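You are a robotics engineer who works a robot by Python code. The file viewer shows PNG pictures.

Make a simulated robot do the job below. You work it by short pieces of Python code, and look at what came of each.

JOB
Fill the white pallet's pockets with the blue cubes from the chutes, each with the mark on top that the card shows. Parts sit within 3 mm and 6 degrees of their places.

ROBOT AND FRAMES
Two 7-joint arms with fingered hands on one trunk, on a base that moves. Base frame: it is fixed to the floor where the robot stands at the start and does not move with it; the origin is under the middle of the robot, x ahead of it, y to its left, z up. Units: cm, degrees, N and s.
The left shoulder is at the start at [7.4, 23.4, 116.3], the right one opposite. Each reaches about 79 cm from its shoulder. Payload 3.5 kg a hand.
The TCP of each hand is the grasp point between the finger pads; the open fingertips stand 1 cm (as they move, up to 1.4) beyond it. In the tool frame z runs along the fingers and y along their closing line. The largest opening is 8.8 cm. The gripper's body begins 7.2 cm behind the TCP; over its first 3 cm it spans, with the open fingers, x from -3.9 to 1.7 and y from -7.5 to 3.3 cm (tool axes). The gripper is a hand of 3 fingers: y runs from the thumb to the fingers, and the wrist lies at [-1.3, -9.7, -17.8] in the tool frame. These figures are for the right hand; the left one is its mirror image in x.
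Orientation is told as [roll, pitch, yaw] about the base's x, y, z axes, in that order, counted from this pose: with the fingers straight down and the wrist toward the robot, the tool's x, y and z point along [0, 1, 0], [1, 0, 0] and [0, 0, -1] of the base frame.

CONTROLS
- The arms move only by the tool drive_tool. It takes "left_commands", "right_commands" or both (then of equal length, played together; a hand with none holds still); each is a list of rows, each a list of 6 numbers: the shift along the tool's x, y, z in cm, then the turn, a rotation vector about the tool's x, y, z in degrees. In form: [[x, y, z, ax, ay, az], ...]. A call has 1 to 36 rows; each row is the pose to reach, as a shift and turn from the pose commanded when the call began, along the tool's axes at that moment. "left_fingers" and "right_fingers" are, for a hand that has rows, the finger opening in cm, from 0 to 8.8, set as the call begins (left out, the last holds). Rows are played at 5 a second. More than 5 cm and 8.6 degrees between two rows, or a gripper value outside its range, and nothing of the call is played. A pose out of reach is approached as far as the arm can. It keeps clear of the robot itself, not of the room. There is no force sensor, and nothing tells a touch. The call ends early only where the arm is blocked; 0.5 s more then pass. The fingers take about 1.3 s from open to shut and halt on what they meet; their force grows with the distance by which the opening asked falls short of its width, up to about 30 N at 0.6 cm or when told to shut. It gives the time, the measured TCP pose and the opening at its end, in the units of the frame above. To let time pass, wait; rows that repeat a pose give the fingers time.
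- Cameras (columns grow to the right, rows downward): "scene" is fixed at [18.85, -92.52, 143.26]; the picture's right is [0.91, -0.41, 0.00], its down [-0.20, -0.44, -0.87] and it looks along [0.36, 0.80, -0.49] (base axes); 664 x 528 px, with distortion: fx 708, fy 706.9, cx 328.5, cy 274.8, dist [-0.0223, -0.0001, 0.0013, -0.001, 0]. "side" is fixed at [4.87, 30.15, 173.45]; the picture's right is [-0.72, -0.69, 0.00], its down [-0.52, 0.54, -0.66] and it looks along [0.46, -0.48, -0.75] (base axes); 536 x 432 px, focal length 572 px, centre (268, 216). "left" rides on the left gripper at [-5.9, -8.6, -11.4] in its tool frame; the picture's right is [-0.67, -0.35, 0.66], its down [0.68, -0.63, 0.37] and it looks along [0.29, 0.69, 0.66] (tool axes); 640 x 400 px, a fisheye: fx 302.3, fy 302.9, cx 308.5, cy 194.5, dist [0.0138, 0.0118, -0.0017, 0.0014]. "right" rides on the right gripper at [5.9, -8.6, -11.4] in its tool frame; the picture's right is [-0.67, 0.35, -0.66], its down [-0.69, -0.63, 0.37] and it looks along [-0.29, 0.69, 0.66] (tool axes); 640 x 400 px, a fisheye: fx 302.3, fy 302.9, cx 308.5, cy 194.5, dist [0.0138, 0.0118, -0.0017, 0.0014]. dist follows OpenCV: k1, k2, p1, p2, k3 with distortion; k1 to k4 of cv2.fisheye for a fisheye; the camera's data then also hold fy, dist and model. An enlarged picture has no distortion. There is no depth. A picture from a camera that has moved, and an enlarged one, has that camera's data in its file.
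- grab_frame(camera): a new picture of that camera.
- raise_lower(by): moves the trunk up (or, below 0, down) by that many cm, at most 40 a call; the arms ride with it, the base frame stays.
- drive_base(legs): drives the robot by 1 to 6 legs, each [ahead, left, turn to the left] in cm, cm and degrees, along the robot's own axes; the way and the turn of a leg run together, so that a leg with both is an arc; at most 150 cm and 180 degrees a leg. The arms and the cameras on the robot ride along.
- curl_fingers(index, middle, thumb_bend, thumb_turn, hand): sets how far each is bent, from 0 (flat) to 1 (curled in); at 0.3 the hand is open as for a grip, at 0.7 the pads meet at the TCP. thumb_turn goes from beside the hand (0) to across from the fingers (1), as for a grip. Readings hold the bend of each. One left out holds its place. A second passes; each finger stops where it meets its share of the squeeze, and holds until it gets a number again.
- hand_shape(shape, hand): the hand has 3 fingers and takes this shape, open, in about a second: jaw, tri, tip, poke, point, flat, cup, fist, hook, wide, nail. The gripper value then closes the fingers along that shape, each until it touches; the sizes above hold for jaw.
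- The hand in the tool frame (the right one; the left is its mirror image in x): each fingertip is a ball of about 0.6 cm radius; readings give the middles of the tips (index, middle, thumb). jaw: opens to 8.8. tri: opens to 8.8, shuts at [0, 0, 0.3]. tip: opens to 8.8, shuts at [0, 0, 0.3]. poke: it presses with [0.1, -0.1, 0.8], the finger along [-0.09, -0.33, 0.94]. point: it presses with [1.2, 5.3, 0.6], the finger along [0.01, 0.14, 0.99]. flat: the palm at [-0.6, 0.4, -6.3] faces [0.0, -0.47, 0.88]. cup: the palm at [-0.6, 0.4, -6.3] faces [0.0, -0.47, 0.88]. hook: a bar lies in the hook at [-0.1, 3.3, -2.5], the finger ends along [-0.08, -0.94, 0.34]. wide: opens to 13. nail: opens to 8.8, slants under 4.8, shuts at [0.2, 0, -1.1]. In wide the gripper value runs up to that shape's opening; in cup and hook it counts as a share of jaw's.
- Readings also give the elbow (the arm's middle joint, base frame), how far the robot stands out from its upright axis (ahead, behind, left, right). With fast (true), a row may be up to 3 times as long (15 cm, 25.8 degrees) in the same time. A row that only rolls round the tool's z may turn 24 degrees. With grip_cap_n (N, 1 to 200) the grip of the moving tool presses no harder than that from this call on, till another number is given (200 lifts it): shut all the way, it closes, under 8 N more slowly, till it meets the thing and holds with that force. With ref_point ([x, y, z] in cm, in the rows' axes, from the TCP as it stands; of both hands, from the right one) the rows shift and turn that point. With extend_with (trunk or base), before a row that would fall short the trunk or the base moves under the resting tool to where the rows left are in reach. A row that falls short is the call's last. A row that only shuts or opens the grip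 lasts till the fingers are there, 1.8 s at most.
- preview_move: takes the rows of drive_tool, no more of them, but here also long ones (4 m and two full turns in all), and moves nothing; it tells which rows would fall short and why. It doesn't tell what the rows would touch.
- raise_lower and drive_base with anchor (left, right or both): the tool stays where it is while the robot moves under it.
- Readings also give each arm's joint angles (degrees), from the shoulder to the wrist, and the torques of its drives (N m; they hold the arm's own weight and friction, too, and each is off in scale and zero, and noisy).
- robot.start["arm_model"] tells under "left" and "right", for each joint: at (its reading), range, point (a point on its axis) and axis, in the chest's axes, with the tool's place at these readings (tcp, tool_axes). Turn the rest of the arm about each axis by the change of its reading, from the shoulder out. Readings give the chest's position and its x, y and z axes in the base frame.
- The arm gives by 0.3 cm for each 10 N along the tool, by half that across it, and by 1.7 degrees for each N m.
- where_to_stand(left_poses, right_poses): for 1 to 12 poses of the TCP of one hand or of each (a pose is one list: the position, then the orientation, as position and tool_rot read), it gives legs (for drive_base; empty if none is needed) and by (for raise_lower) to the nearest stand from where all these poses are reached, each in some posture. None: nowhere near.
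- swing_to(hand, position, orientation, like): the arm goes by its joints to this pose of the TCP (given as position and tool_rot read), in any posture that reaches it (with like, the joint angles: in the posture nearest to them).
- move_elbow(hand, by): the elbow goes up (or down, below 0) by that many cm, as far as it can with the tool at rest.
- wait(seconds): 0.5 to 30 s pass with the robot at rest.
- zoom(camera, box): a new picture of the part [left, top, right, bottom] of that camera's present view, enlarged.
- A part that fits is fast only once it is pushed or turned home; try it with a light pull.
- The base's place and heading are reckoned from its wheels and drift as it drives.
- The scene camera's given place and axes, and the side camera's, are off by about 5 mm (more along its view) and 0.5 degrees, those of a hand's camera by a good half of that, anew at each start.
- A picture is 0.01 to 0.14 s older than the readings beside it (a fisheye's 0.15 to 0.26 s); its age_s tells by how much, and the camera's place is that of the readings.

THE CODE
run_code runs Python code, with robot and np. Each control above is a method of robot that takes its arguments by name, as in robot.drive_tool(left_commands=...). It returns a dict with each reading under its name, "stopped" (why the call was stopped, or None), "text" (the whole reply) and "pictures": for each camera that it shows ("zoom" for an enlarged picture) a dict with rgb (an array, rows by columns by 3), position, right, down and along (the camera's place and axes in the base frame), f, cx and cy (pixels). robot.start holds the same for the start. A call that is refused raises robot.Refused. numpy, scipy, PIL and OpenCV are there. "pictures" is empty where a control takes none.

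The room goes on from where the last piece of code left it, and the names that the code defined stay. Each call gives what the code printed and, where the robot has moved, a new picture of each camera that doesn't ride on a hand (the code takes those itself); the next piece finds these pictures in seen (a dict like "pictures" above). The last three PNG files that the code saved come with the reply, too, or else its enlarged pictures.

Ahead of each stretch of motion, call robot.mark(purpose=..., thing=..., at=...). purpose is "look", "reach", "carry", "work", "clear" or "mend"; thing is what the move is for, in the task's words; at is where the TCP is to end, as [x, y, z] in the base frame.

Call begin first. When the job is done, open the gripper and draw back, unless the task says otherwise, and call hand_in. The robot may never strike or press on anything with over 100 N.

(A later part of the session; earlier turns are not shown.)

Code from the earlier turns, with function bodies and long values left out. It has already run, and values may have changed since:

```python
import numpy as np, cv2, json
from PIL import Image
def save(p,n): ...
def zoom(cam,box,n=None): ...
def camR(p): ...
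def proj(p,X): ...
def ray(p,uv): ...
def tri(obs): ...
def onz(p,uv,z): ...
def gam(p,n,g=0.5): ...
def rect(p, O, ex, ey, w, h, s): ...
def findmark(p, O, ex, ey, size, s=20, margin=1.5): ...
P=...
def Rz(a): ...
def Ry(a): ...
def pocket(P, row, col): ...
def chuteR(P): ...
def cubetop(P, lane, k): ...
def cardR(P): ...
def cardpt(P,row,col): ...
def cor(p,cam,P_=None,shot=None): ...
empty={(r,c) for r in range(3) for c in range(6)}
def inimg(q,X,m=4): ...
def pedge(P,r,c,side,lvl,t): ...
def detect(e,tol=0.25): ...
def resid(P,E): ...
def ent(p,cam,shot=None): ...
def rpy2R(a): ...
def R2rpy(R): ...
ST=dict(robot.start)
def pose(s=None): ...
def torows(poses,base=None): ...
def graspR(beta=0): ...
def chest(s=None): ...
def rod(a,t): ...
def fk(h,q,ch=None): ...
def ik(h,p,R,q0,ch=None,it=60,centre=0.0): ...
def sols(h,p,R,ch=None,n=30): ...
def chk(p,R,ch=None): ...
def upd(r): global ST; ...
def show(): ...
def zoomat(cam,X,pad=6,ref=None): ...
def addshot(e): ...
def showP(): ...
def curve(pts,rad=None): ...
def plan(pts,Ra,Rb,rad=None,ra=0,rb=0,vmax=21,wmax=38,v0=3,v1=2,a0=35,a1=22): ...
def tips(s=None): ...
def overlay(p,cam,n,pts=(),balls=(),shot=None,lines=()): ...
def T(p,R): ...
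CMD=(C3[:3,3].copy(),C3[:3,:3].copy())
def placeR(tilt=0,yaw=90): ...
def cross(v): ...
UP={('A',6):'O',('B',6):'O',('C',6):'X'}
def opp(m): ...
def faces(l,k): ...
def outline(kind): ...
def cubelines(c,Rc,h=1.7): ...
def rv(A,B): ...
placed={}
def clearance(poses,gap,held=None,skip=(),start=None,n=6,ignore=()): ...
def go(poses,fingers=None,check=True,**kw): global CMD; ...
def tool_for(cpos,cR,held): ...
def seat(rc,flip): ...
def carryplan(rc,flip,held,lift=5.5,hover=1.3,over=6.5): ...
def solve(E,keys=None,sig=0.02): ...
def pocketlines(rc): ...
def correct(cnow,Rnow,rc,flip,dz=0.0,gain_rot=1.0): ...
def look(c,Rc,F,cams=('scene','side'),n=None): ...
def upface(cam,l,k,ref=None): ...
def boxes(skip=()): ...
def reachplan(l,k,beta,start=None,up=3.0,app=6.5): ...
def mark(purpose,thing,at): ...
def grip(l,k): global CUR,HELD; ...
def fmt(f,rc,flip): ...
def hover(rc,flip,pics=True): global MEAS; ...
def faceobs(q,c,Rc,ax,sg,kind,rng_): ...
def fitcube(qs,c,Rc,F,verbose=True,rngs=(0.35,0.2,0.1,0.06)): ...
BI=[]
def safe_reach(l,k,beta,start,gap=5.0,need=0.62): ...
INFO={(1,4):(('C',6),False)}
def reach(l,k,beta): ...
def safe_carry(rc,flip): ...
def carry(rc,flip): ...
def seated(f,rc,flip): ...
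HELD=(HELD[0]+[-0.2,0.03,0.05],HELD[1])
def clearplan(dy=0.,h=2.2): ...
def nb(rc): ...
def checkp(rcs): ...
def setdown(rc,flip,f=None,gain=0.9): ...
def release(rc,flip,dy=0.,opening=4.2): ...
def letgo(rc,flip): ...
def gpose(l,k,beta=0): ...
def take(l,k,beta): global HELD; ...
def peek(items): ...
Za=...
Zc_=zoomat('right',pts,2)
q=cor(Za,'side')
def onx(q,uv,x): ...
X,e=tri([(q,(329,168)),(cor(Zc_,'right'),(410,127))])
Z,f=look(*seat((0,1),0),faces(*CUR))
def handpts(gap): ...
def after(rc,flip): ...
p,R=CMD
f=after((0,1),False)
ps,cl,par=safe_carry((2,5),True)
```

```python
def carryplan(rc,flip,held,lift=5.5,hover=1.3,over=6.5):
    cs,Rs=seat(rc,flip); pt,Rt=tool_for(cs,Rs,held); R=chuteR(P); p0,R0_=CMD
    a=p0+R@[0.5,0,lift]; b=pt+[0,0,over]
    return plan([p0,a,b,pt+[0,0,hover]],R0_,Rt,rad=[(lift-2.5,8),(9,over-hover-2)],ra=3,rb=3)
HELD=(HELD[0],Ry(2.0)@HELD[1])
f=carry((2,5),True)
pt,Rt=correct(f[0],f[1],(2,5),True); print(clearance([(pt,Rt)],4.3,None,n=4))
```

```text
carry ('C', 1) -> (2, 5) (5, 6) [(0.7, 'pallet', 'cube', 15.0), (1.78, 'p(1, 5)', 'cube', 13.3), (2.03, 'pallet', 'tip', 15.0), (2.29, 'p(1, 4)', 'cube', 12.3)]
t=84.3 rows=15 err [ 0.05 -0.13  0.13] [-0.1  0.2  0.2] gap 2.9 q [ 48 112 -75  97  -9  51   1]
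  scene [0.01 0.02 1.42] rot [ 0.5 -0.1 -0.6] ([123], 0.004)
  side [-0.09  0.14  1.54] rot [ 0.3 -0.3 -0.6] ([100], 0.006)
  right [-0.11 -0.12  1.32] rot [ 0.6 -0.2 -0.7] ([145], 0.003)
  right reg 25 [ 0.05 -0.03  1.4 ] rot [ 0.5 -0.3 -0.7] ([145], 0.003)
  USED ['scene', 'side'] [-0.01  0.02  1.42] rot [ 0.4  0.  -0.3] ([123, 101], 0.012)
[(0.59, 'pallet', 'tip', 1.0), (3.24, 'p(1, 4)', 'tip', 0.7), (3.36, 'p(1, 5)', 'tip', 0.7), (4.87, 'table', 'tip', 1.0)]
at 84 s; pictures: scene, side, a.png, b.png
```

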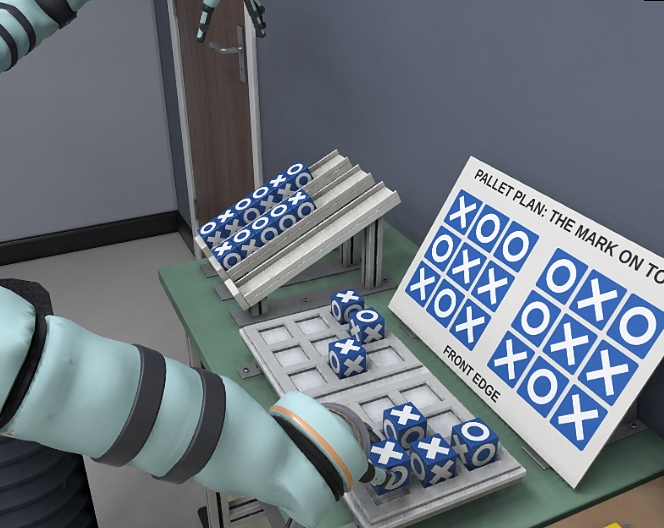

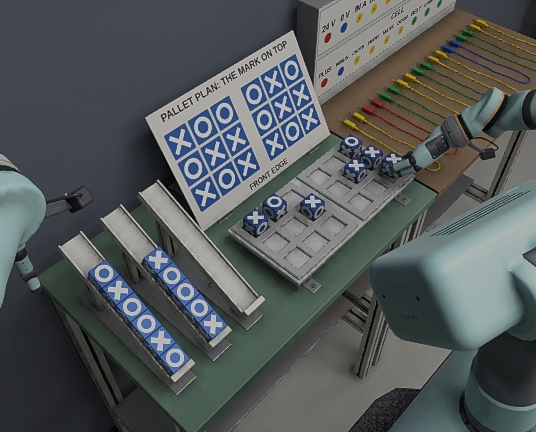

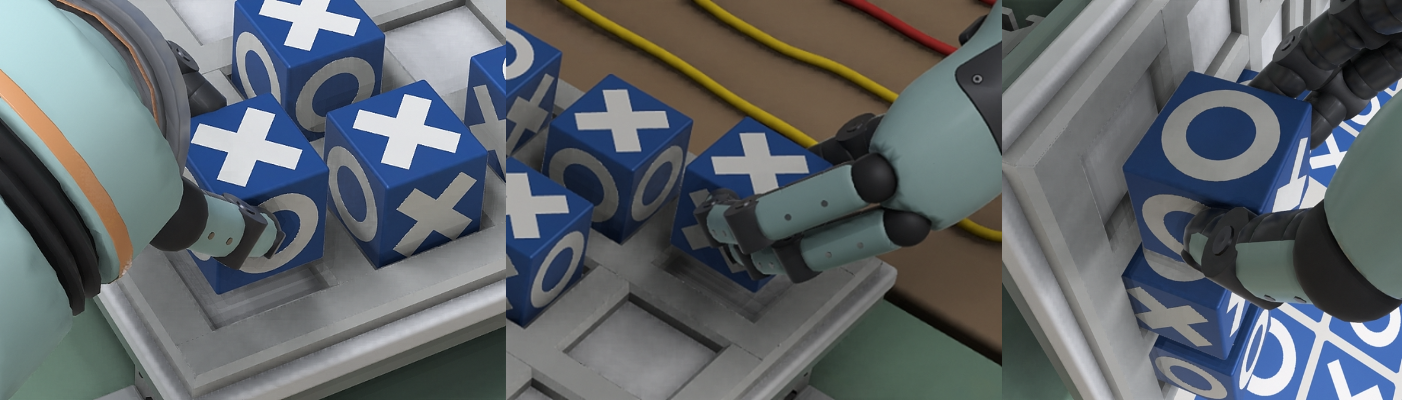

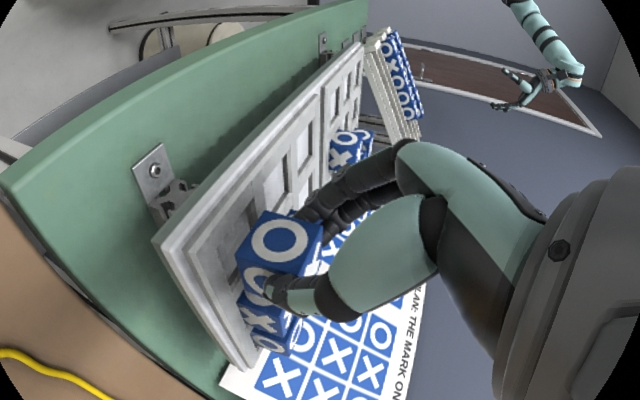

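```python
f=setdown((2,5),True); assert seated(f,(2,5),True)
letgo((2,5),True)
take('B',5,0)
f=carry((0,4),False)
pt,Rt=correct(f[0],f[1],(0,4),False); print(clearance([(pt,Rt)],3.0,None,n=3),ST['right_fingertips'])
peek([('left','B',4)])
```

```text
t=85.6 rows=4 err [0.04 0.03 0.04] [ 0.2  0.2 -0.1] gap 2.9 q [ 47 110 -76  97  -8  50  -1]
  seat [0.07 0.11 0.01] rot [-0.2  0.1 -0.1] ([115, 94], 0.013)
  off -0.16 False False
t=87.6 rows=3 err [0.21 0.08 0.18] [ 0.2  0.2 -0.1] gap 4.21 q [ 48 113 -74  98 -10  52   3]
  left at (2, 5) [0.04 0.1  0.01] rot [-0.2  0.2 -0.2] ([148, 102], 0.011)
reach B 5 (2.5, 6) [(0.78, 'B5', 'tip', 17.0), (1.16, 'B4', 'tip', 16.0), (1.36, 'railB', 'tip', 17.0)]
t=92.0 rows=17 err [0.01 0.18 0.01] [-0.1 -0.2  0. ] gap 4.87 q [  93   43  -74   92 -109   52  138]
  tips [[-0.57, 3.26, 0.89], [1.0, 3.31, 0.9], [-0.12, -2.85, 0.91]]
t 93.3 gap 2.94 [[0.53, 1.99, 0.42], [-0.98, 1.99, 0.34], [0.1, -2.18, 0.17]]
cube fit ([99], 0.005)
cube in chute [ 0.02 -0.05  0.02] [ 0.22 -0.25 -0.14]
held [ 0.19 -0.27  1.3 ]
carry ('B', 5) -> (0, 4) (5, 6) [(0.7, 'pallet', 'cube', 16.0), (0.85, 'p(0, 5)', 'thumbtip', 16.0), (1.68, 'p(0, 5)', 'cube', 15.0), (1.83, 'p(1, 4)', 'cube', 16.0)]
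t=97.6 rows=16 err [ 0.07 -0.07 -0.03] [-0.1 -0.1  0. ] gap 2.87 q [ 80  67 -78  41 -79 110  42]
  scene [0.13 0.1  1.47] rot [-0.5 -0.1  0.1] ([181], 0.004)
  side [ 0.14 -0.01  1.38] rot [-0.4 -0.1  0.2] ([167], 0.008)
  right [-0.07  0.    1.46] rot [-0.4 -0.2  0. ] ([148], 0.004)
  right reg 24 [0.05 0.06 1.46] rot [-0.4 -0.1 -0.2] ([147], 0.004)
  USED ['scene', 'side'] [0.09 0.07 1.49] rot [-0.7 -0.   0.3] ([181, 166], 0.014)
[(0.5, 'p(0, 5)', 'IP', 1.0), (1.4, 'pallet', 'tip', 1.0), (2.4, 'p(1, 4)', 'tip', 1.0)] [[0.5, 1.9, 0.33], [-0.98, 1.99, 0.34], [0.1, -2.18, 0.17]]
  peek left B 4 8.8
at 98 s; pictures: scene, side, a.png, b.png, u.png
```

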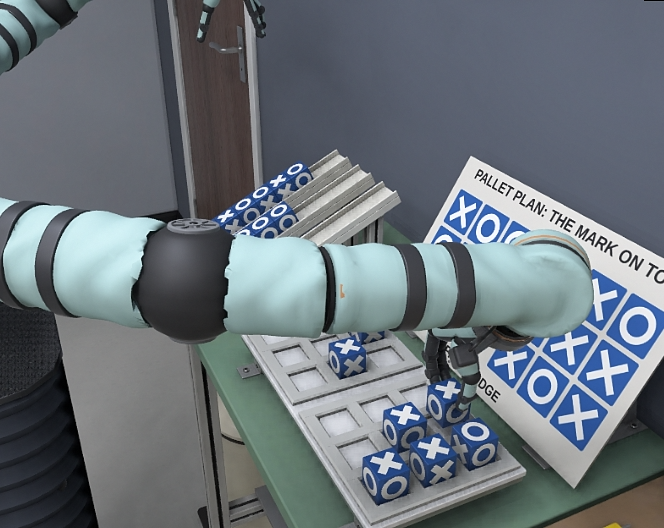

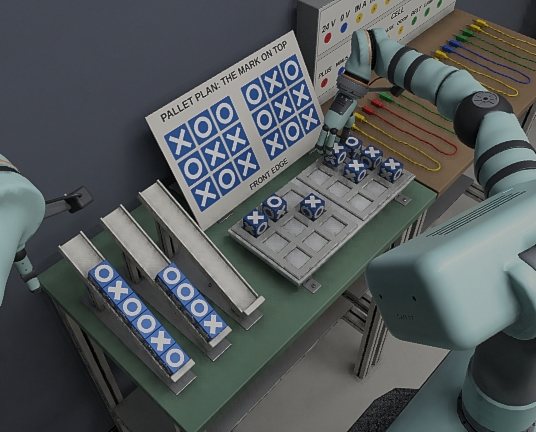

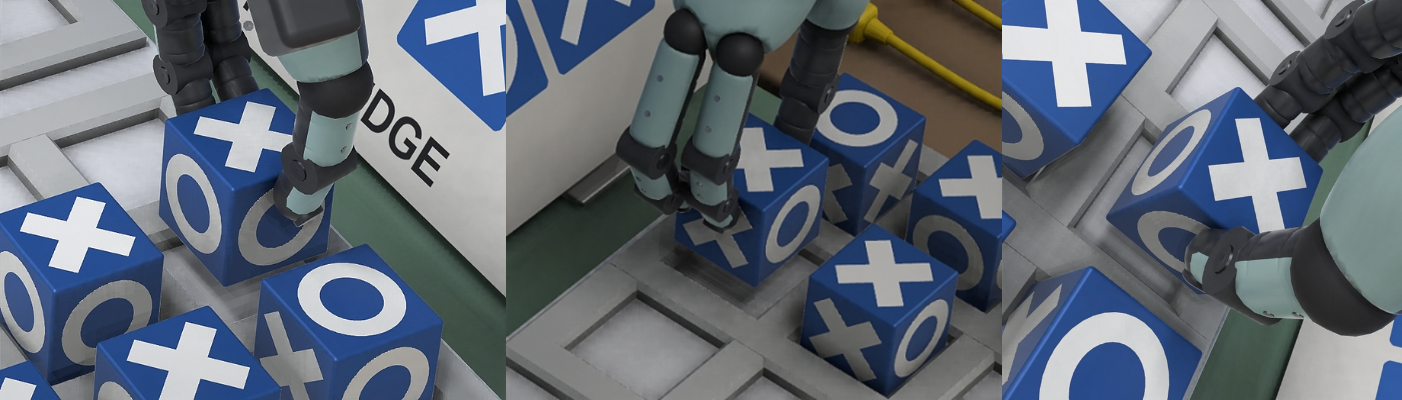

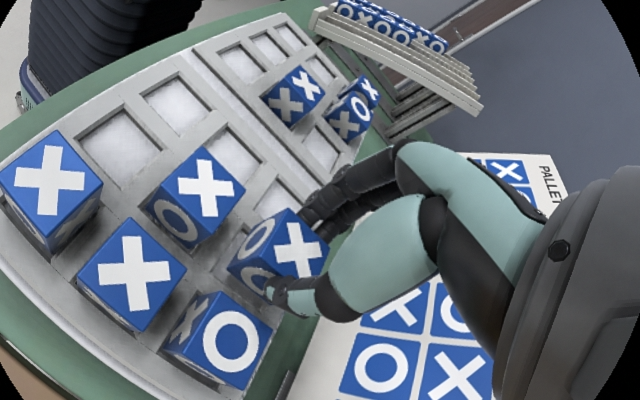

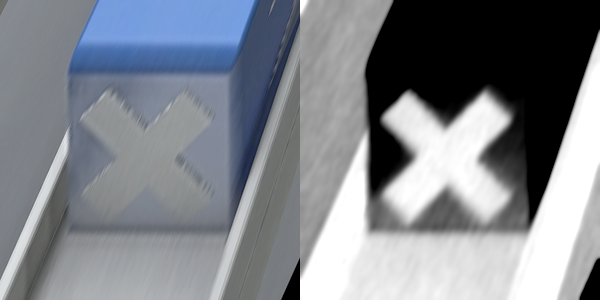

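```python
UP[('B',4)]='X'
def letgo(rc,flip):
    L,Rr=nb(rc); assert not L
    ft=np.array(ST['right_fingertips']); off=((ft[0,1]+ft[1,1])/2+ft[2,1])/2; print('  off',round(off,2),L,Rr)
    release(rc,flip,min(0,off+0.15) if Rr else 0.,3.75 if Rr else 4.3)
f=setdown((0,4),False); assert seated(f,(0,4),False)
letgo((0,4),False); checkp([(0,5)])
```

```text
t=98.7 rows=4 err [-0.01  0.02  0.  ] [-0.2  0.2 -0.1] gap 2.87 q [ 78  66 -77  40 -78 109  42]
  seat [-0.12  0.12  0.01] rot [-0.2  0.   0.2] ([159, 155], 0.014)
  off -0.12 False True
t=100.3 rows=3 err [-0.    0.06  0.12] [-0.2  0.1 -0.2] gap 3.66 q [ 81  68 -78  42 -79 112  42]
  left at (0, 4) [-0.11  0.11  0.01] rot [-0.3 -0.   0.3] ([184, 187], 0.014)
   check (0, 5) [-0.11  0.12  0.01] rot [-0.  -0.1  0.6] ([207, 179], 0.014)
at 100 s; pictures: scene, side, c.png
```

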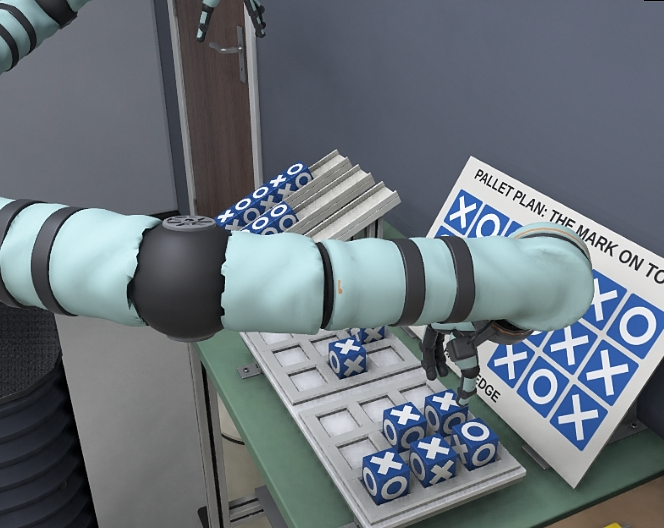

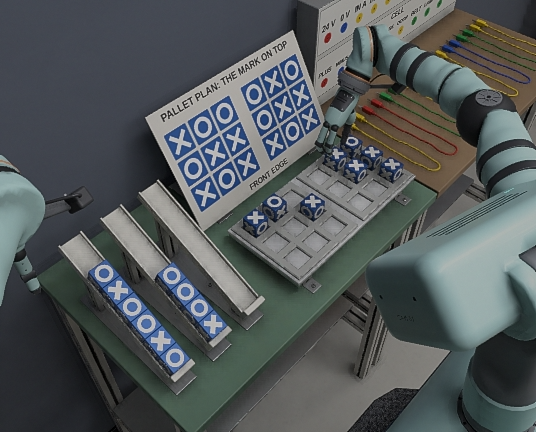

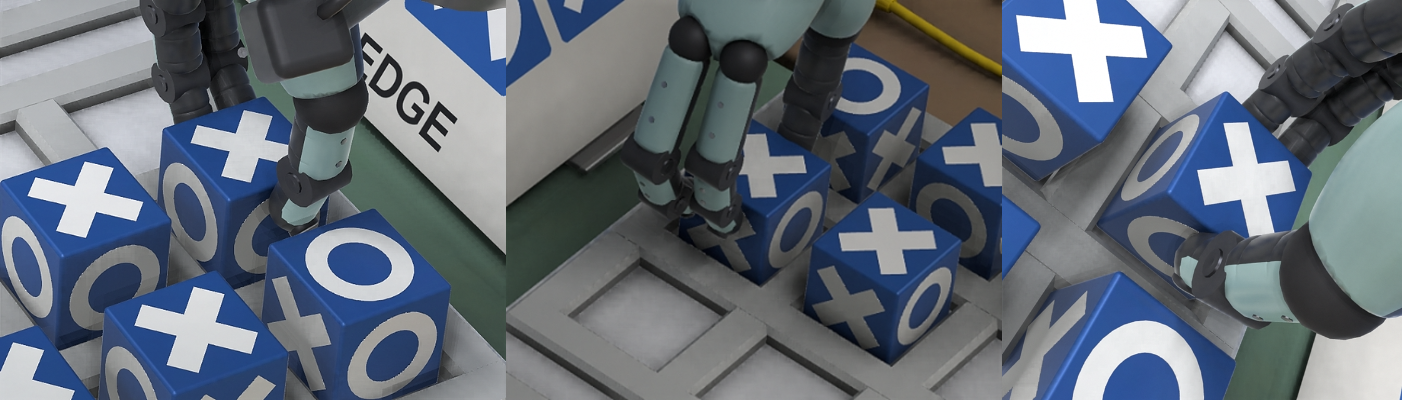

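```python
take('B',4,47)
im,z,ang=upface('right','B',4); Image.fromarray(im).save('u.png')
HELD=(HELD[0],Ry(2.0)@HELD[1])
ps,cl,par=safe_carry((2,2),True); print(par,cl[:6]); print(robot.preview_move(right_commands=torows(ps,CMD))['text'])
q=np.array(ST['right_joint angles'])
for p_,R_ in ps:
    q,e,_=ik('right',p_,R_,q); print(q.round(0),end=' ')
```

```text
reach B 4 (2.5, 6) [(0.65, 'railB', 'tip', 15.0), (0.76, 'A5', 'PIPm', 15.0), (0.8, 'B4', 'tip', 15.0)]
t=104.3 rows=15 err [-0.03  0.2   0.06] [-0.   0.  -0.1] gap 5.05 q [ 95  24 -74  44 -77  96 102]
  tips [[0.11, 3.37, 1.09], [1.14, 3.39, 0.01], [0.5, -2.96, 0.8]]
t 105.9 gap 2.85 [[0.5, 1.91, 0.4], [-1.02, 1.97, 0.33], [0.03, -2.14, 0.16]]
cube fit ([99], 0.002)
cube in chute [ 0.01  0.03 -0.11] [-0.06  0.09  0.64]
held [-0.16 -0.18  1.27]
(5, 6) [(-0.08, 'B3', 'cube', 0.3), (0.14, 'floorB', 'cube', 0.3), (0.17, 'railB', 'cube', 0.7), (0.68, 'railB', 'tip', 0.3), (0.7, 'pallet', 'cube', 14.0), (1.34, 'B3', 'tip', 0.3)]
every row is in reach
right fingertips at the last pose, as now bent (base frame): [[43.6, -27.4, 93.8], [44.6, -27.4, 95.0], [43.9, -31.5, 94.3]]
[ 96.  25. -74.  45. -77.  96. 102.] [ 96.  30. -73.  53. -77.  94. 107.] [ 94.  41. -71.  70. -78.  87. 113.] [ 91.  51. -70.  85. -81.  80. 117.] [ 88.  59. -68.  96. -83.  73. 119.] [ 85.  67. -67. 105. -86.  66. 120.] [ 80.  75. -65. 113. -88.  59. 120.] [ 75.  83. -63. 120. -90.  51. 119.] [ 69.  91. -61. 126. -89.  41. 116.] [ 61. 100. -60. 129. -82.  29. 107.] [ 53. 107. -60. 130. -64.  18.  87.] [ 47. 108. -60. 130. -42.  13.  64.] [ 45. 107. -61. 129. -41.  11.  60.] [ 45. 106. -61. 128. -40.  10.  59.]
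at 106 s; pictures: scene, side, g.png, u.png
```

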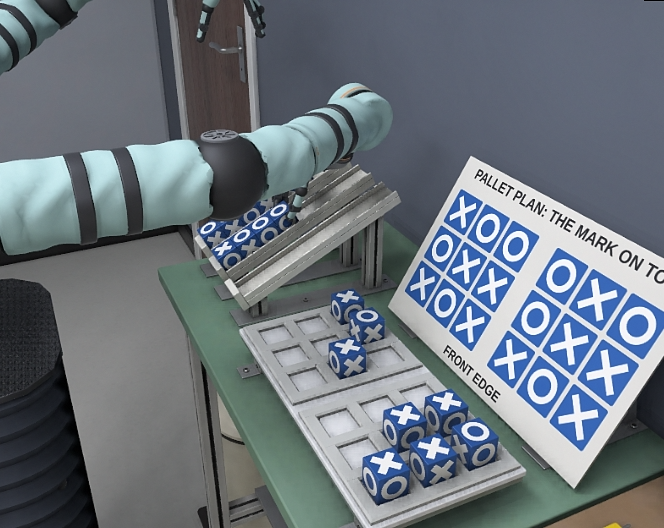

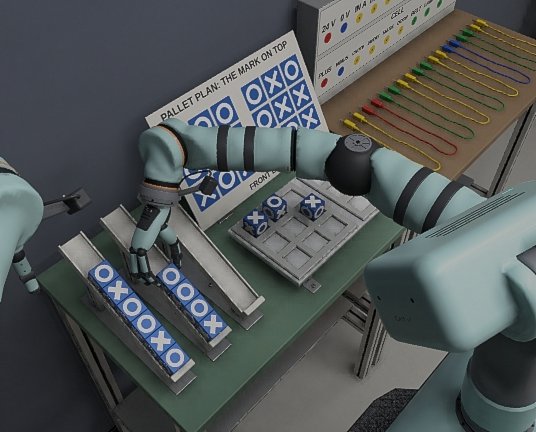

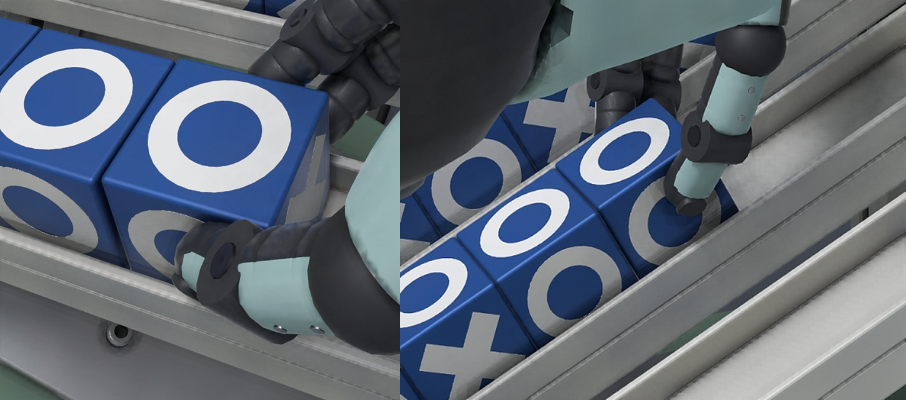

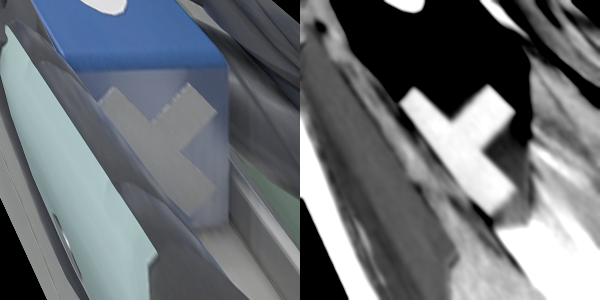

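```python
f=carry((2,2),True)
pt,Rt=correct(f[0],f[1],(2,2),True); print(clearance([(pt,Rt)],4.3,None,n=4))
peek([('left','B',3)])
```

```text
carry ('B', 4) -> (2, 2) (5, 6) [(0.7, 'pallet', 'cube', 14.0), (1.79, 'p(1, 2)', 'cube', 12.3), (1.99, 'pallet', 'tip', 14.0), (3.06, 'B2', 'cube', 3.0)]
t=109.2 rows=14 err [-0.03 -0.17  0.02] [ 0.1  0.2 -0.3] gap 2.86 q [ 44 106 -60 129 -41  10  61]
  scene [ 0.07 -0.1   1.33] rot [ 0.5 -0.4 -0.6] ([139], 0.003)
  side [-0.06 -0.01  1.48] rot [ 0.4 -0.6 -0.6] ([87], 0.006)
  right [ 0.03 -0.19  1.29] rot [ 0.6 -0.5 -0.6] ([137], 0.002)
  right reg 16 [ 0.11 -0.14  1.4 ] rot [ 0.6 -0.5 -0.5] ([137], 0.002)
  USED ['scene', 'side'] [ 0.04 -0.13  1.35] rot [ 0.3 -0.6 -0.3] ([141, 89], 0.014)
[(0.65, 'pallet', 'tip', 1.0), (3.39, 'p(1, 2)', 'tip', 0.3), (4.93, 'table', 'tip', 1.0), (8.53, 'p(0, 1)', 'tip', 0.3)]
  peek left B 3 13.6
at 109 s; pictures: scene, side, a.png, b.png, u.png
```

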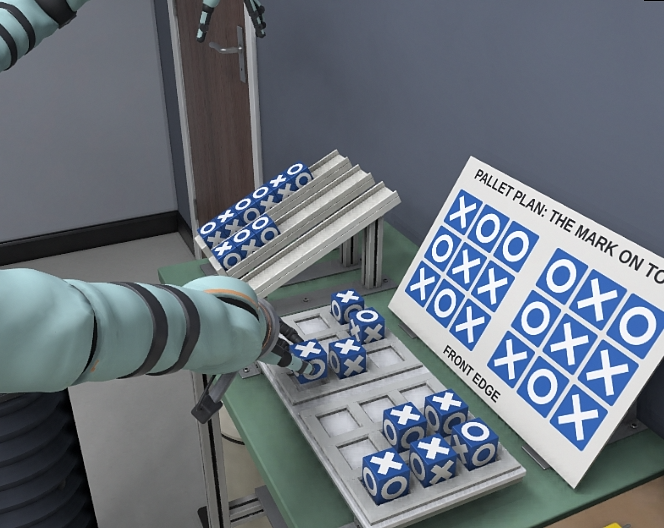

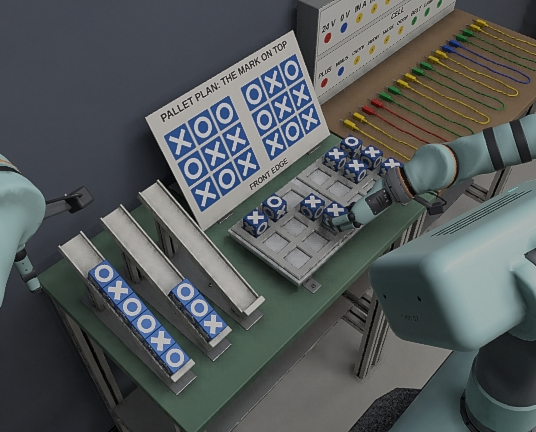

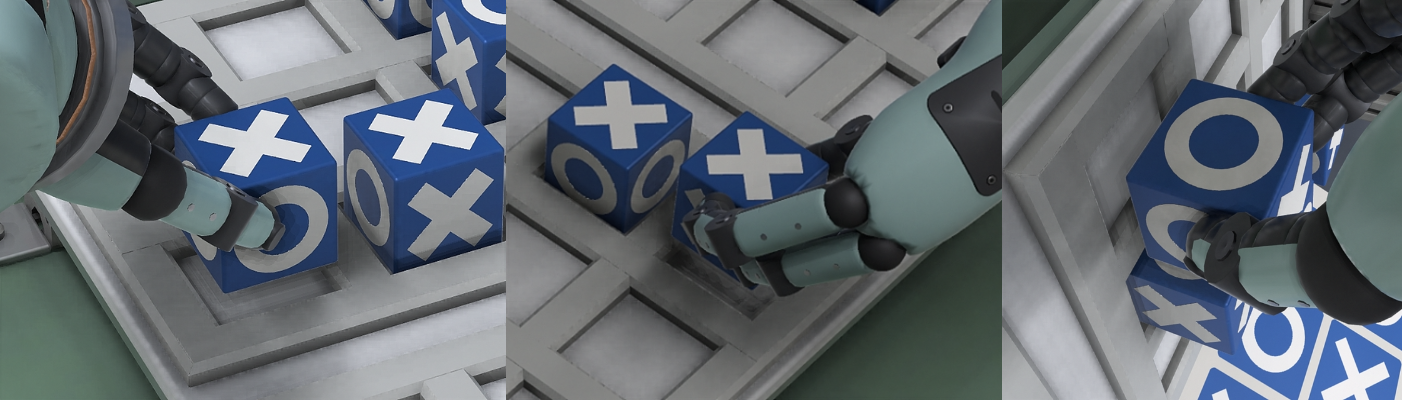

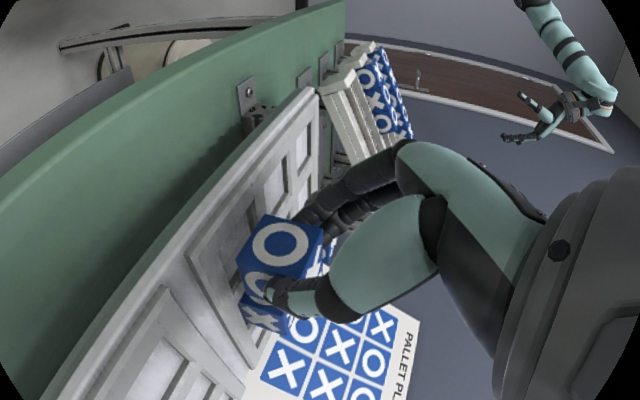

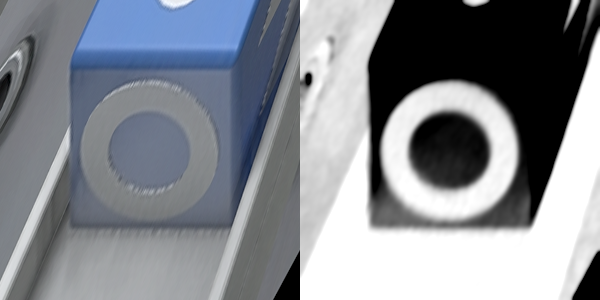

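```python
UP[('B',3)]='O'
def setdown(rc,flip,f=None,gain=0.9,dz=-0.03,by=-0.06):
    f=f or MEAS
    p,R=CMD; BI.append((rc,flip,R.T@(f[0]-(p+R@HELD[0])),R.T@rv(f[1],R@HELD[1])))
    pt,Rt=correct(f[0],f[1],rc,flip,dz=dz,gain_rot=0.8); h=p[2]-pt[2]; pt[:2]=p[:2]+gain*(pt[:2]-p[:2])+[0.05 if rc[0]==0 else 0,by]
    r=go([(pt+[0,0,h*0.85],Rt),(pt+[0,0,0.56*h],Rt),(pt+[0,0,0.25*h],Rt),(pt,Rt)])
    cs,Rs=seat(rc,flip); cn=[cs+Rs@[a,b,d] for a in(-2.8,2.8) for b in(-2.8,2.8) for d in(-2.8,2.8)]
    Z={cam:zoomat(cam,cn,8) for cam in('scene','side')}
    f=fitcube([cor(z,cam) for cam,z in Z.items()],cs,Rs,faces(*CUR),False)
    print('  seat',fmt(f,rc,flip) if f else None)
    Z['right']=zoomat('right',cn,2)
    Image.fromarray(np.hstack([cv2.resize(Z[k]['rgb'],(int(Z[k]['rgb'].shape[1]*400/Z[k]['rgb'].shape[0]),400)) for k in Z])).save('c.png')
    return f
DN=0.95
def gpose(l,k,beta=0):
    R=chuteR(P); G=graspR(beta); c=cubetop(P,l,k)-1.7*R[:,2]
    if beta>20: tipc=c+R@[0.5,0.05,0.72]
    else: tipc=c+R@[0,0.0,DN]+G@[0.1,0,0]
    return tipc-G@[0,0,0.3],G
f=setdown((2,2),True); assert seated(f,(2,2),True)
letgo((2,2),True)
DN=1.08; take('B',3,0); DN=0.95
f=carry((0,2),False)
for dz in(0,0.1,0.2,0.3):
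    pt,Rt=correct(f[0],f[1],(0,2),False,dz=dz); print(dz,clearance([(pt,Rt)],3.0,None,n=1))
peek([('left','B',2)])
```

```text
t=111.3 rows=4 err [ 0.06 -0.08  0.07] [-0.1  0.1  0.1] gap 2.6 q [ 44 104 -62 128 -45   9  63]
  seat [0.04 0.03 0.02] rot [-0.9 -0.3  2.4] ([122, 87], 0.013)
  off -0.2 False False
t=113.3 rows=3 err [-0.1   0.    0.05] [-0.1  0.1 -0. ] gap 4.3 q [ 48 107 -61 130 -46  12  66]
  left at (2, 2) [0.07 0.04 0.01] rot [-0.2  0.2  2.4] ([158, 64], 0.013)
reach B 3 (2.5, 6) [(0.75, 'B3', 'tip', 12.0), (1.14, 'B2', 'tip', 12.0), (1.46, 'railB', 'tip', 12.0)]
t=116.6 rows=12 err [-0.01 -0.16 -0.01] [0.1 0.1 0.1] gap 5.04 q [  85   46  -70  108 -126   56  151]
  tips [[-0.65, 2.89, 1.0], [0.87, 2.93, 1.02], [-0.14, -3.19, 1.04]]
t 118.2 gap 2.82 [[0.52, 2.07, 0.29], [-1.01, 1.98, 0.31], [0.02, -2.16, 0.18]]
cube fit ([94], 0.002)
cube in chute [-0.15 -0.05 -0.04] [-0.25 -0.06 -0.18]
held [ 0.07 -0.08  1.37]
carry ('B', 3) -> (0, 2) (5, 6) [(0.7, 'pallet', 'cube', 13.0), (0.97, 'p(0, 1)', 'tip', 13.0), (1.35, 'p(0, 1)', 'cube', 10.7), (1.79, 'p(1, 2)', 'cube', 11.3)]
t=122.0 rows=13 err [-0.1   0.01  0.07] [-0.1  0.1 -0.4] gap 2.82 q [ 76  68 -66  70 -79  91  75]
  scene [0.   0.04 1.46] rot [-0.3 -0.2 -0.8] ([176], 0.004)
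  side [-0.01 -0.06  1.4 ] rot [-0.1 -0.3 -0.8] ([169], 0.007)
  right [-0.02 -0.06  1.49] rot [-0.2 -0.5 -1.1] ([134], 0.004)
  right reg 11 [ 0.02 -0.03  1.39] rot [-0.2 -0.5 -1.1] ([134], 0.004)
  USED ['scene', 'side'] [-0.04 -0.    1.49] rot [-0.3 -0.4 -0.4] ([175, 169], 0.014)
0 [(-0.35, 'p(0, 1)', 'DIPm', 1.0)]
0.1 [(-0.26, 'p(0, 1)', 'DIPm', 1.0)]
0.2 [(-0.17, 'p(0, 1)', 'DIPm', 1.0)]
0.3 [(-0.07, 'p(0, 1)', 'DIPm', 1.0)]
  peek left B 2 18.3
at 122 s; pictures: scene, side, a.png, b.png, u.png
```

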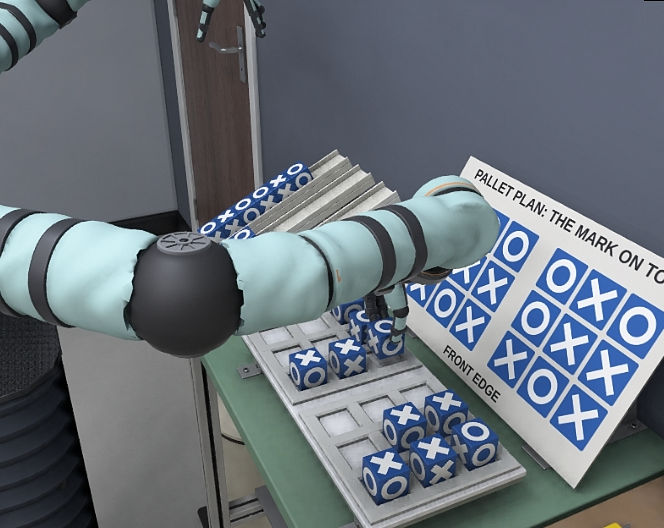

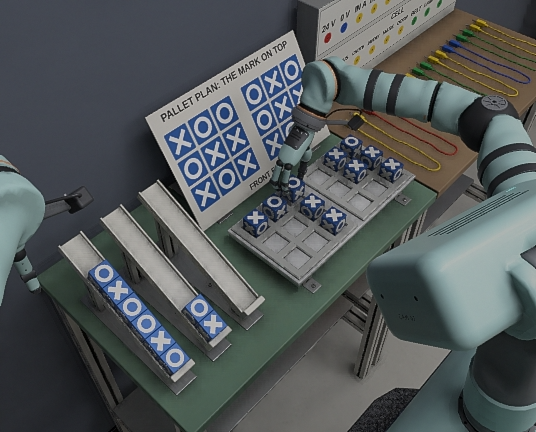

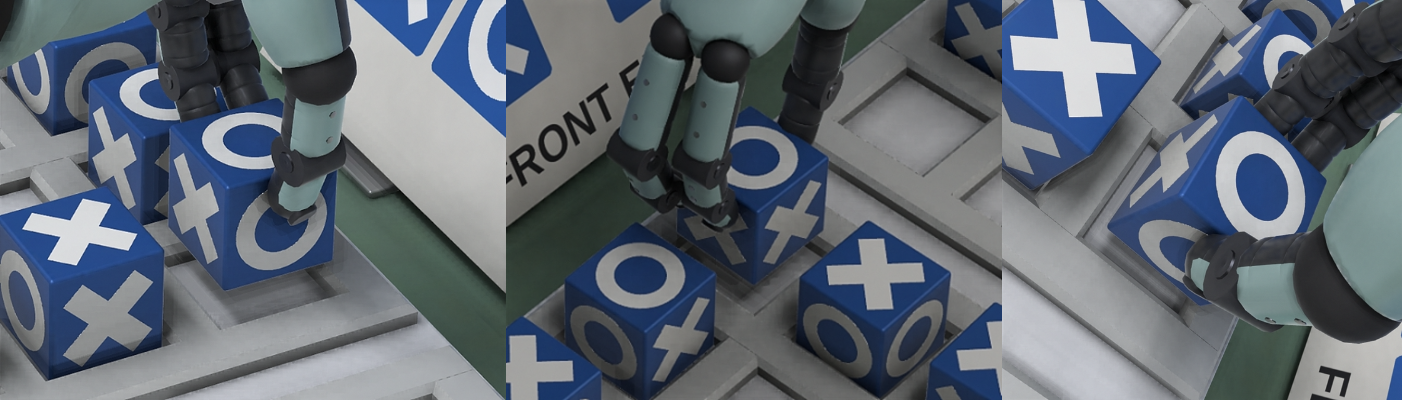

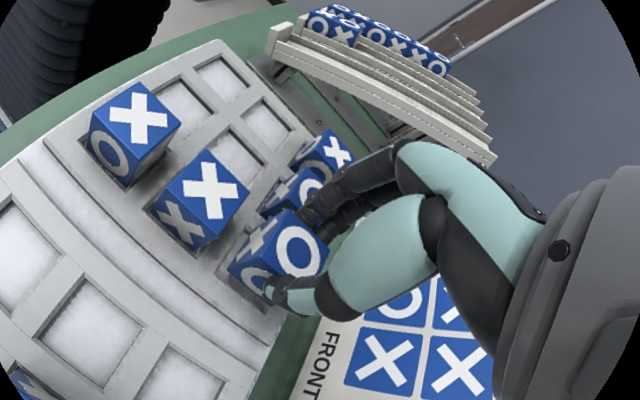

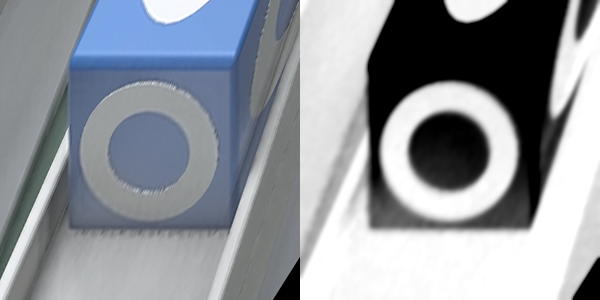

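```python
UP[('B',2)]='O'
f=setdown((0,2),False,dz=0.28,by=-0.04)
cs,Rs=seat((0,2),0); d=f[0]-cs; assert max(abs(d[0]),abs(d[1]))<0.16 and d[2]<0.42
mark('clear','blue cube in its pocket',CMD[0]+[0,0,2.2])
r=upd(robot.curl_fingers(thumb_bend=0.49,hand='right')); print(ST['right_fingertips'])
Z,f=look(cs,Rs,faces(*CUR)); print(fmt(f,(0,2),0)); assert seated(f,(0,2),False)
p,R=CMD
go([(p+[0,0.08,0.7],R),(p+[0,0.2,2.1],R)],check=False)
f=after((0,2),False); checkp([(0,1)])
for l,k,b in(('B',2,0),('B',2,8),('B',1,0),('B',1,8),('A',3,0),('A',2,0),('A',2,10),('A',1,0),('A',1,10)):
    print(l,k,b,ik('right',*gpose(l,k,b),[85,46,-70,108,-126,56,151])[:2],robot.preview_move(right_commands=torows(reachplan(l,k,b),CMD))['text'].split('\n')[0][:150])
```

```text
t=123.1 rows=4 err [ 0.09 -0.06  0.04] [-0.2  0.3 -0.1] gap 2.82 q [ 75  66 -67  68 -79  91  73]
  seat [ 0.08 -0.07  0.31] rot [-0.1  0.1  0.2] ([177, 169], 0.017)
[[0.55, 1.99, 0.26], [-1.01, 1.98, 0.31], [-0.05, -2.98, 0.39]]
cube fit ([178, 169], 0.013)
[ 0.09 -0.17  0.06] rot [ 1.9 -0.   0.4] ([178, 169], 0.013)
t=124.9 rows=2 err [ 0.09  0.04 -0.03] [-0.3  0.3 -0.1] gap 3.46 q [ 77  67 -67  69 -80  93  74]
  left at (0, 2) [ 0.09 -0.13  0.  ] rot [-0.1 -0.1  0.4] ([196, 189], 0.013)
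   check (0, 1) [ 0.06 -0.11  0.  ] rot [-0.2 -0.1  1.2] ([157, 214], 0.016)
B 2 0 (array([  82.13,   45.75,  -71.77,  112.74, -132.97,   56.27,  157.38]), np.float64(0.0010081364918822818)) every row is in reach
B 2 8 (array([  82.98,   44.8 ,  -70.56,  107.37, -120.1 ,   57.42,  150.39]), np.float64(0.0010762268650133322)) every row is in reach
B 1 0 (array([  80.35,   46.16,  -73.54,  118.89, -140.56,   57.79,  164.14]), np.float64(1.7773815994936423e-05)) every row is in reach
B 1 8 (array([  80.65,   45.51,  -71.52,  113.97, -127.23,   57.9 ,  157.37]), np.float64(0.0044132224942451)) every row is in reach
A 3 0 (array([  88.72,   30.99,  -72.2 ,   95.93, -130.28,   57.48,  155.02]), np.float64(0.0001650062006635264)) every row is in reach
A 2 0 (array([  87.14,   31.58,  -73.81,  102.62, -137.24,   58.84,  162.26]), np.float64(0.00010872127476817428)) every row is in reach
A 2 10 (array([  87.35,   30.53,  -71.44,   95.86, -121.91,   59.79,  153.47]), np.float64(0.00021769126015897116)) every row is in reach
A 1 0 (array([  85.8 ,   31.61,  -75.86,  108.58, -144.27,   60.74,  169.01]), np.float64(0.0001684380584462974)) every row is in reach
A 1 10 (array([  85.3 ,   30.98,  -72.66,  102.49, -128.69,   60.42,  160.61]), np.float64(0.00021973867938660844)) every row is in reach
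at 125 s; pictures: scene, side, c.png
```

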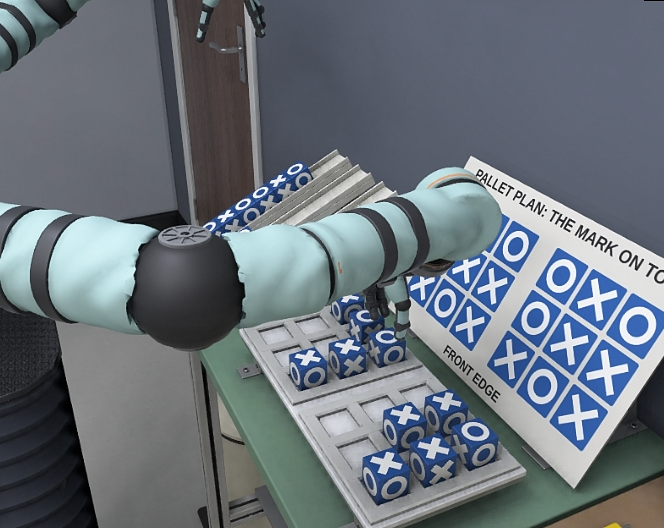

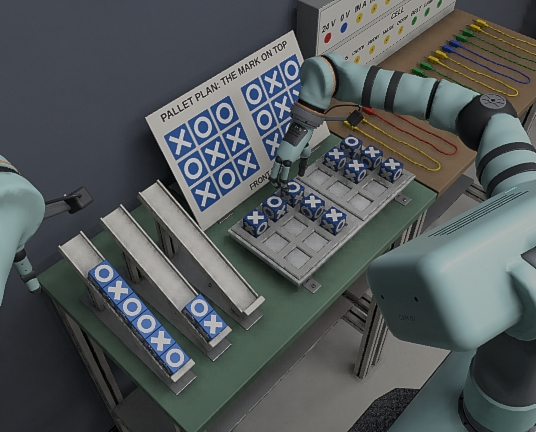

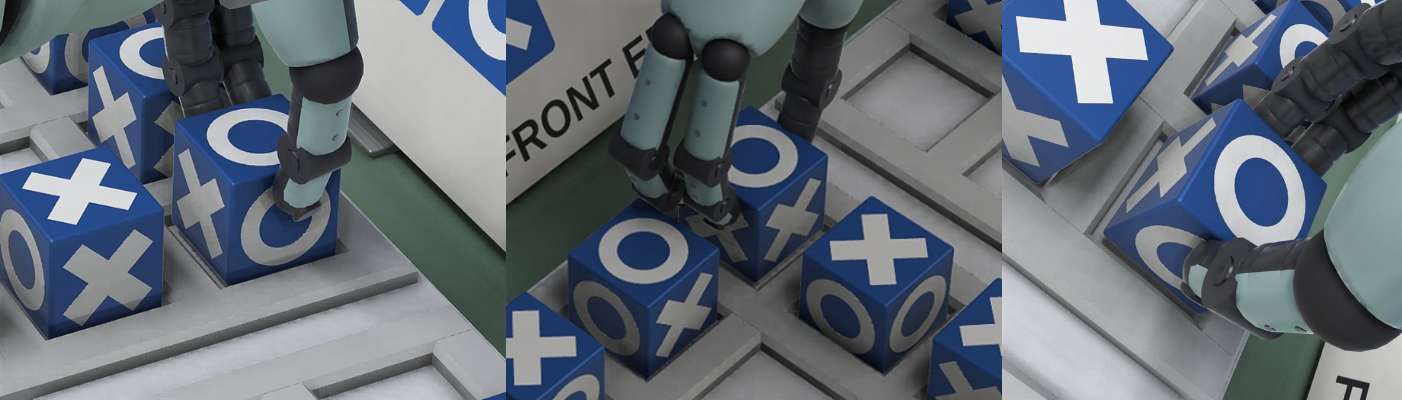

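```python
def cycle(l,k,beta,rc):
    take(l,k,beta)
    f=carry(rc,False); cs,Rs=seat(rc,False); d=f[0]-cs
    assert max(abs(d[0]),abs(d[1]))<0.5 and 1.0<d[2]<1.8 and np.abs(rv(f[1],Rs)).max()<4 and f[2][1]<0.03, 'hover'
    pt,Rt=correct(f[0],f[1],rc,False); cl=clearance([(pt,Rt)],3.0,None,n=2); print('  ',cl); assert cl[0][0]>0.15
    f=setdown(rc,False); assert f and seated(f,rc,False), 'seat'
    letgo(rc,False)
cycle('B',2,8,(2,4)); checkp([(2,5)])
```

```text
reach B 2 (2.5, 6) [(0.75, 'B2', 'tip', 12.0), (1.14, 'B1', 'tip', 12.0), (1.25, 'railB', 'tip', 12.0)]
t=128.4 rows=12 err [-0.11 -0.04  0.01] [-0.   0.3  0.1] gap 4.97 q [  84   46  -71  109 -120   57  152]
  tips [[-0.74, 3.02, 0.96], [0.67, 3.08, 0.82], [-0.21, -3.32, 1.04]]
t 129.7 gap 2.92 [[0.48, 1.79, 0.31], [-0.93, 1.87, 0.39], [-0.04, -2.43, 0.24]]
cube fit ([88], 0.006)
cube in chute [-0.08 -0.26 -0.2 ] [-0.04  0.01 -0.23]
held [-0.18 -0.35  1.3 ]
carry ('B', 2) -> (2, 4) (5, 6) [(0.7, 'pallet', 'cube', 16.0), (0.95, 'p(2, 5)', 'thumbtip', 16.0), (1.7, 'p(2, 5)', 'cube', 15.0), (1.77, 'p(1, 4)', 'cube', 14.3)]
t=134.0 rows=16 err [ 0.04  0.12 -0.2 ] [-0.1 -0.  -0.1] gap 2.75 q [ 67  86 -68  74 -77 105  57]
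  scene [0.05 0.2  1.33] rot [-0.8  0.5  0.7] ([179], 0.007)
  side [0.05 0.1  1.22] rot [-0.7  0.6  0.6] ([154], 0.006)
  right [0.09 0.16 1.29] rot [-0.9  0.5  0.3] ([128], 0.008)
  right reg 11 [0.11 0.12 1.31] rot [-0.9  0.5  0.4] ([129], 0.007)
  USED ['scene', 'side'] [0.03 0.2  1.33] rot [-0.9  0.5  1.1] ([178, 154], 0.017)
   [(0.52, 'p(2, 5)', 'thumbtip', 1.0), (1.49, 'pallet', 'tip', 1.0)]
t=135.1 rows=4 err [ 0.06  0.19 -0.04] [ 0.   0.2 -0.1] gap 2.75 q [ 65  86 -68  73 -75 103  56]
  seat [0.01 0.04 0.12] rot [0.1 0.4 0.3] ([156, 151], 0.017)
  off -0.25 False True
t=137.0 rows=3 err [0.02 0.16 0.04] [-0.1  0.1 -0.1] gap 3.74 q [ 68  87 -68  74 -76 106  57]
  left at (2, 4) [-0.03 -0.    0.01] rot [-0.   0.1  0.8] ([171, 184], 0.015)
   check (2, 5) [0.04 0.1  0.01] rot [-0.2 -0.1 -0.3] ([213, 155], 0.014)
at 137 s; pictures: scene, side, a.png, b.png, c.png
```

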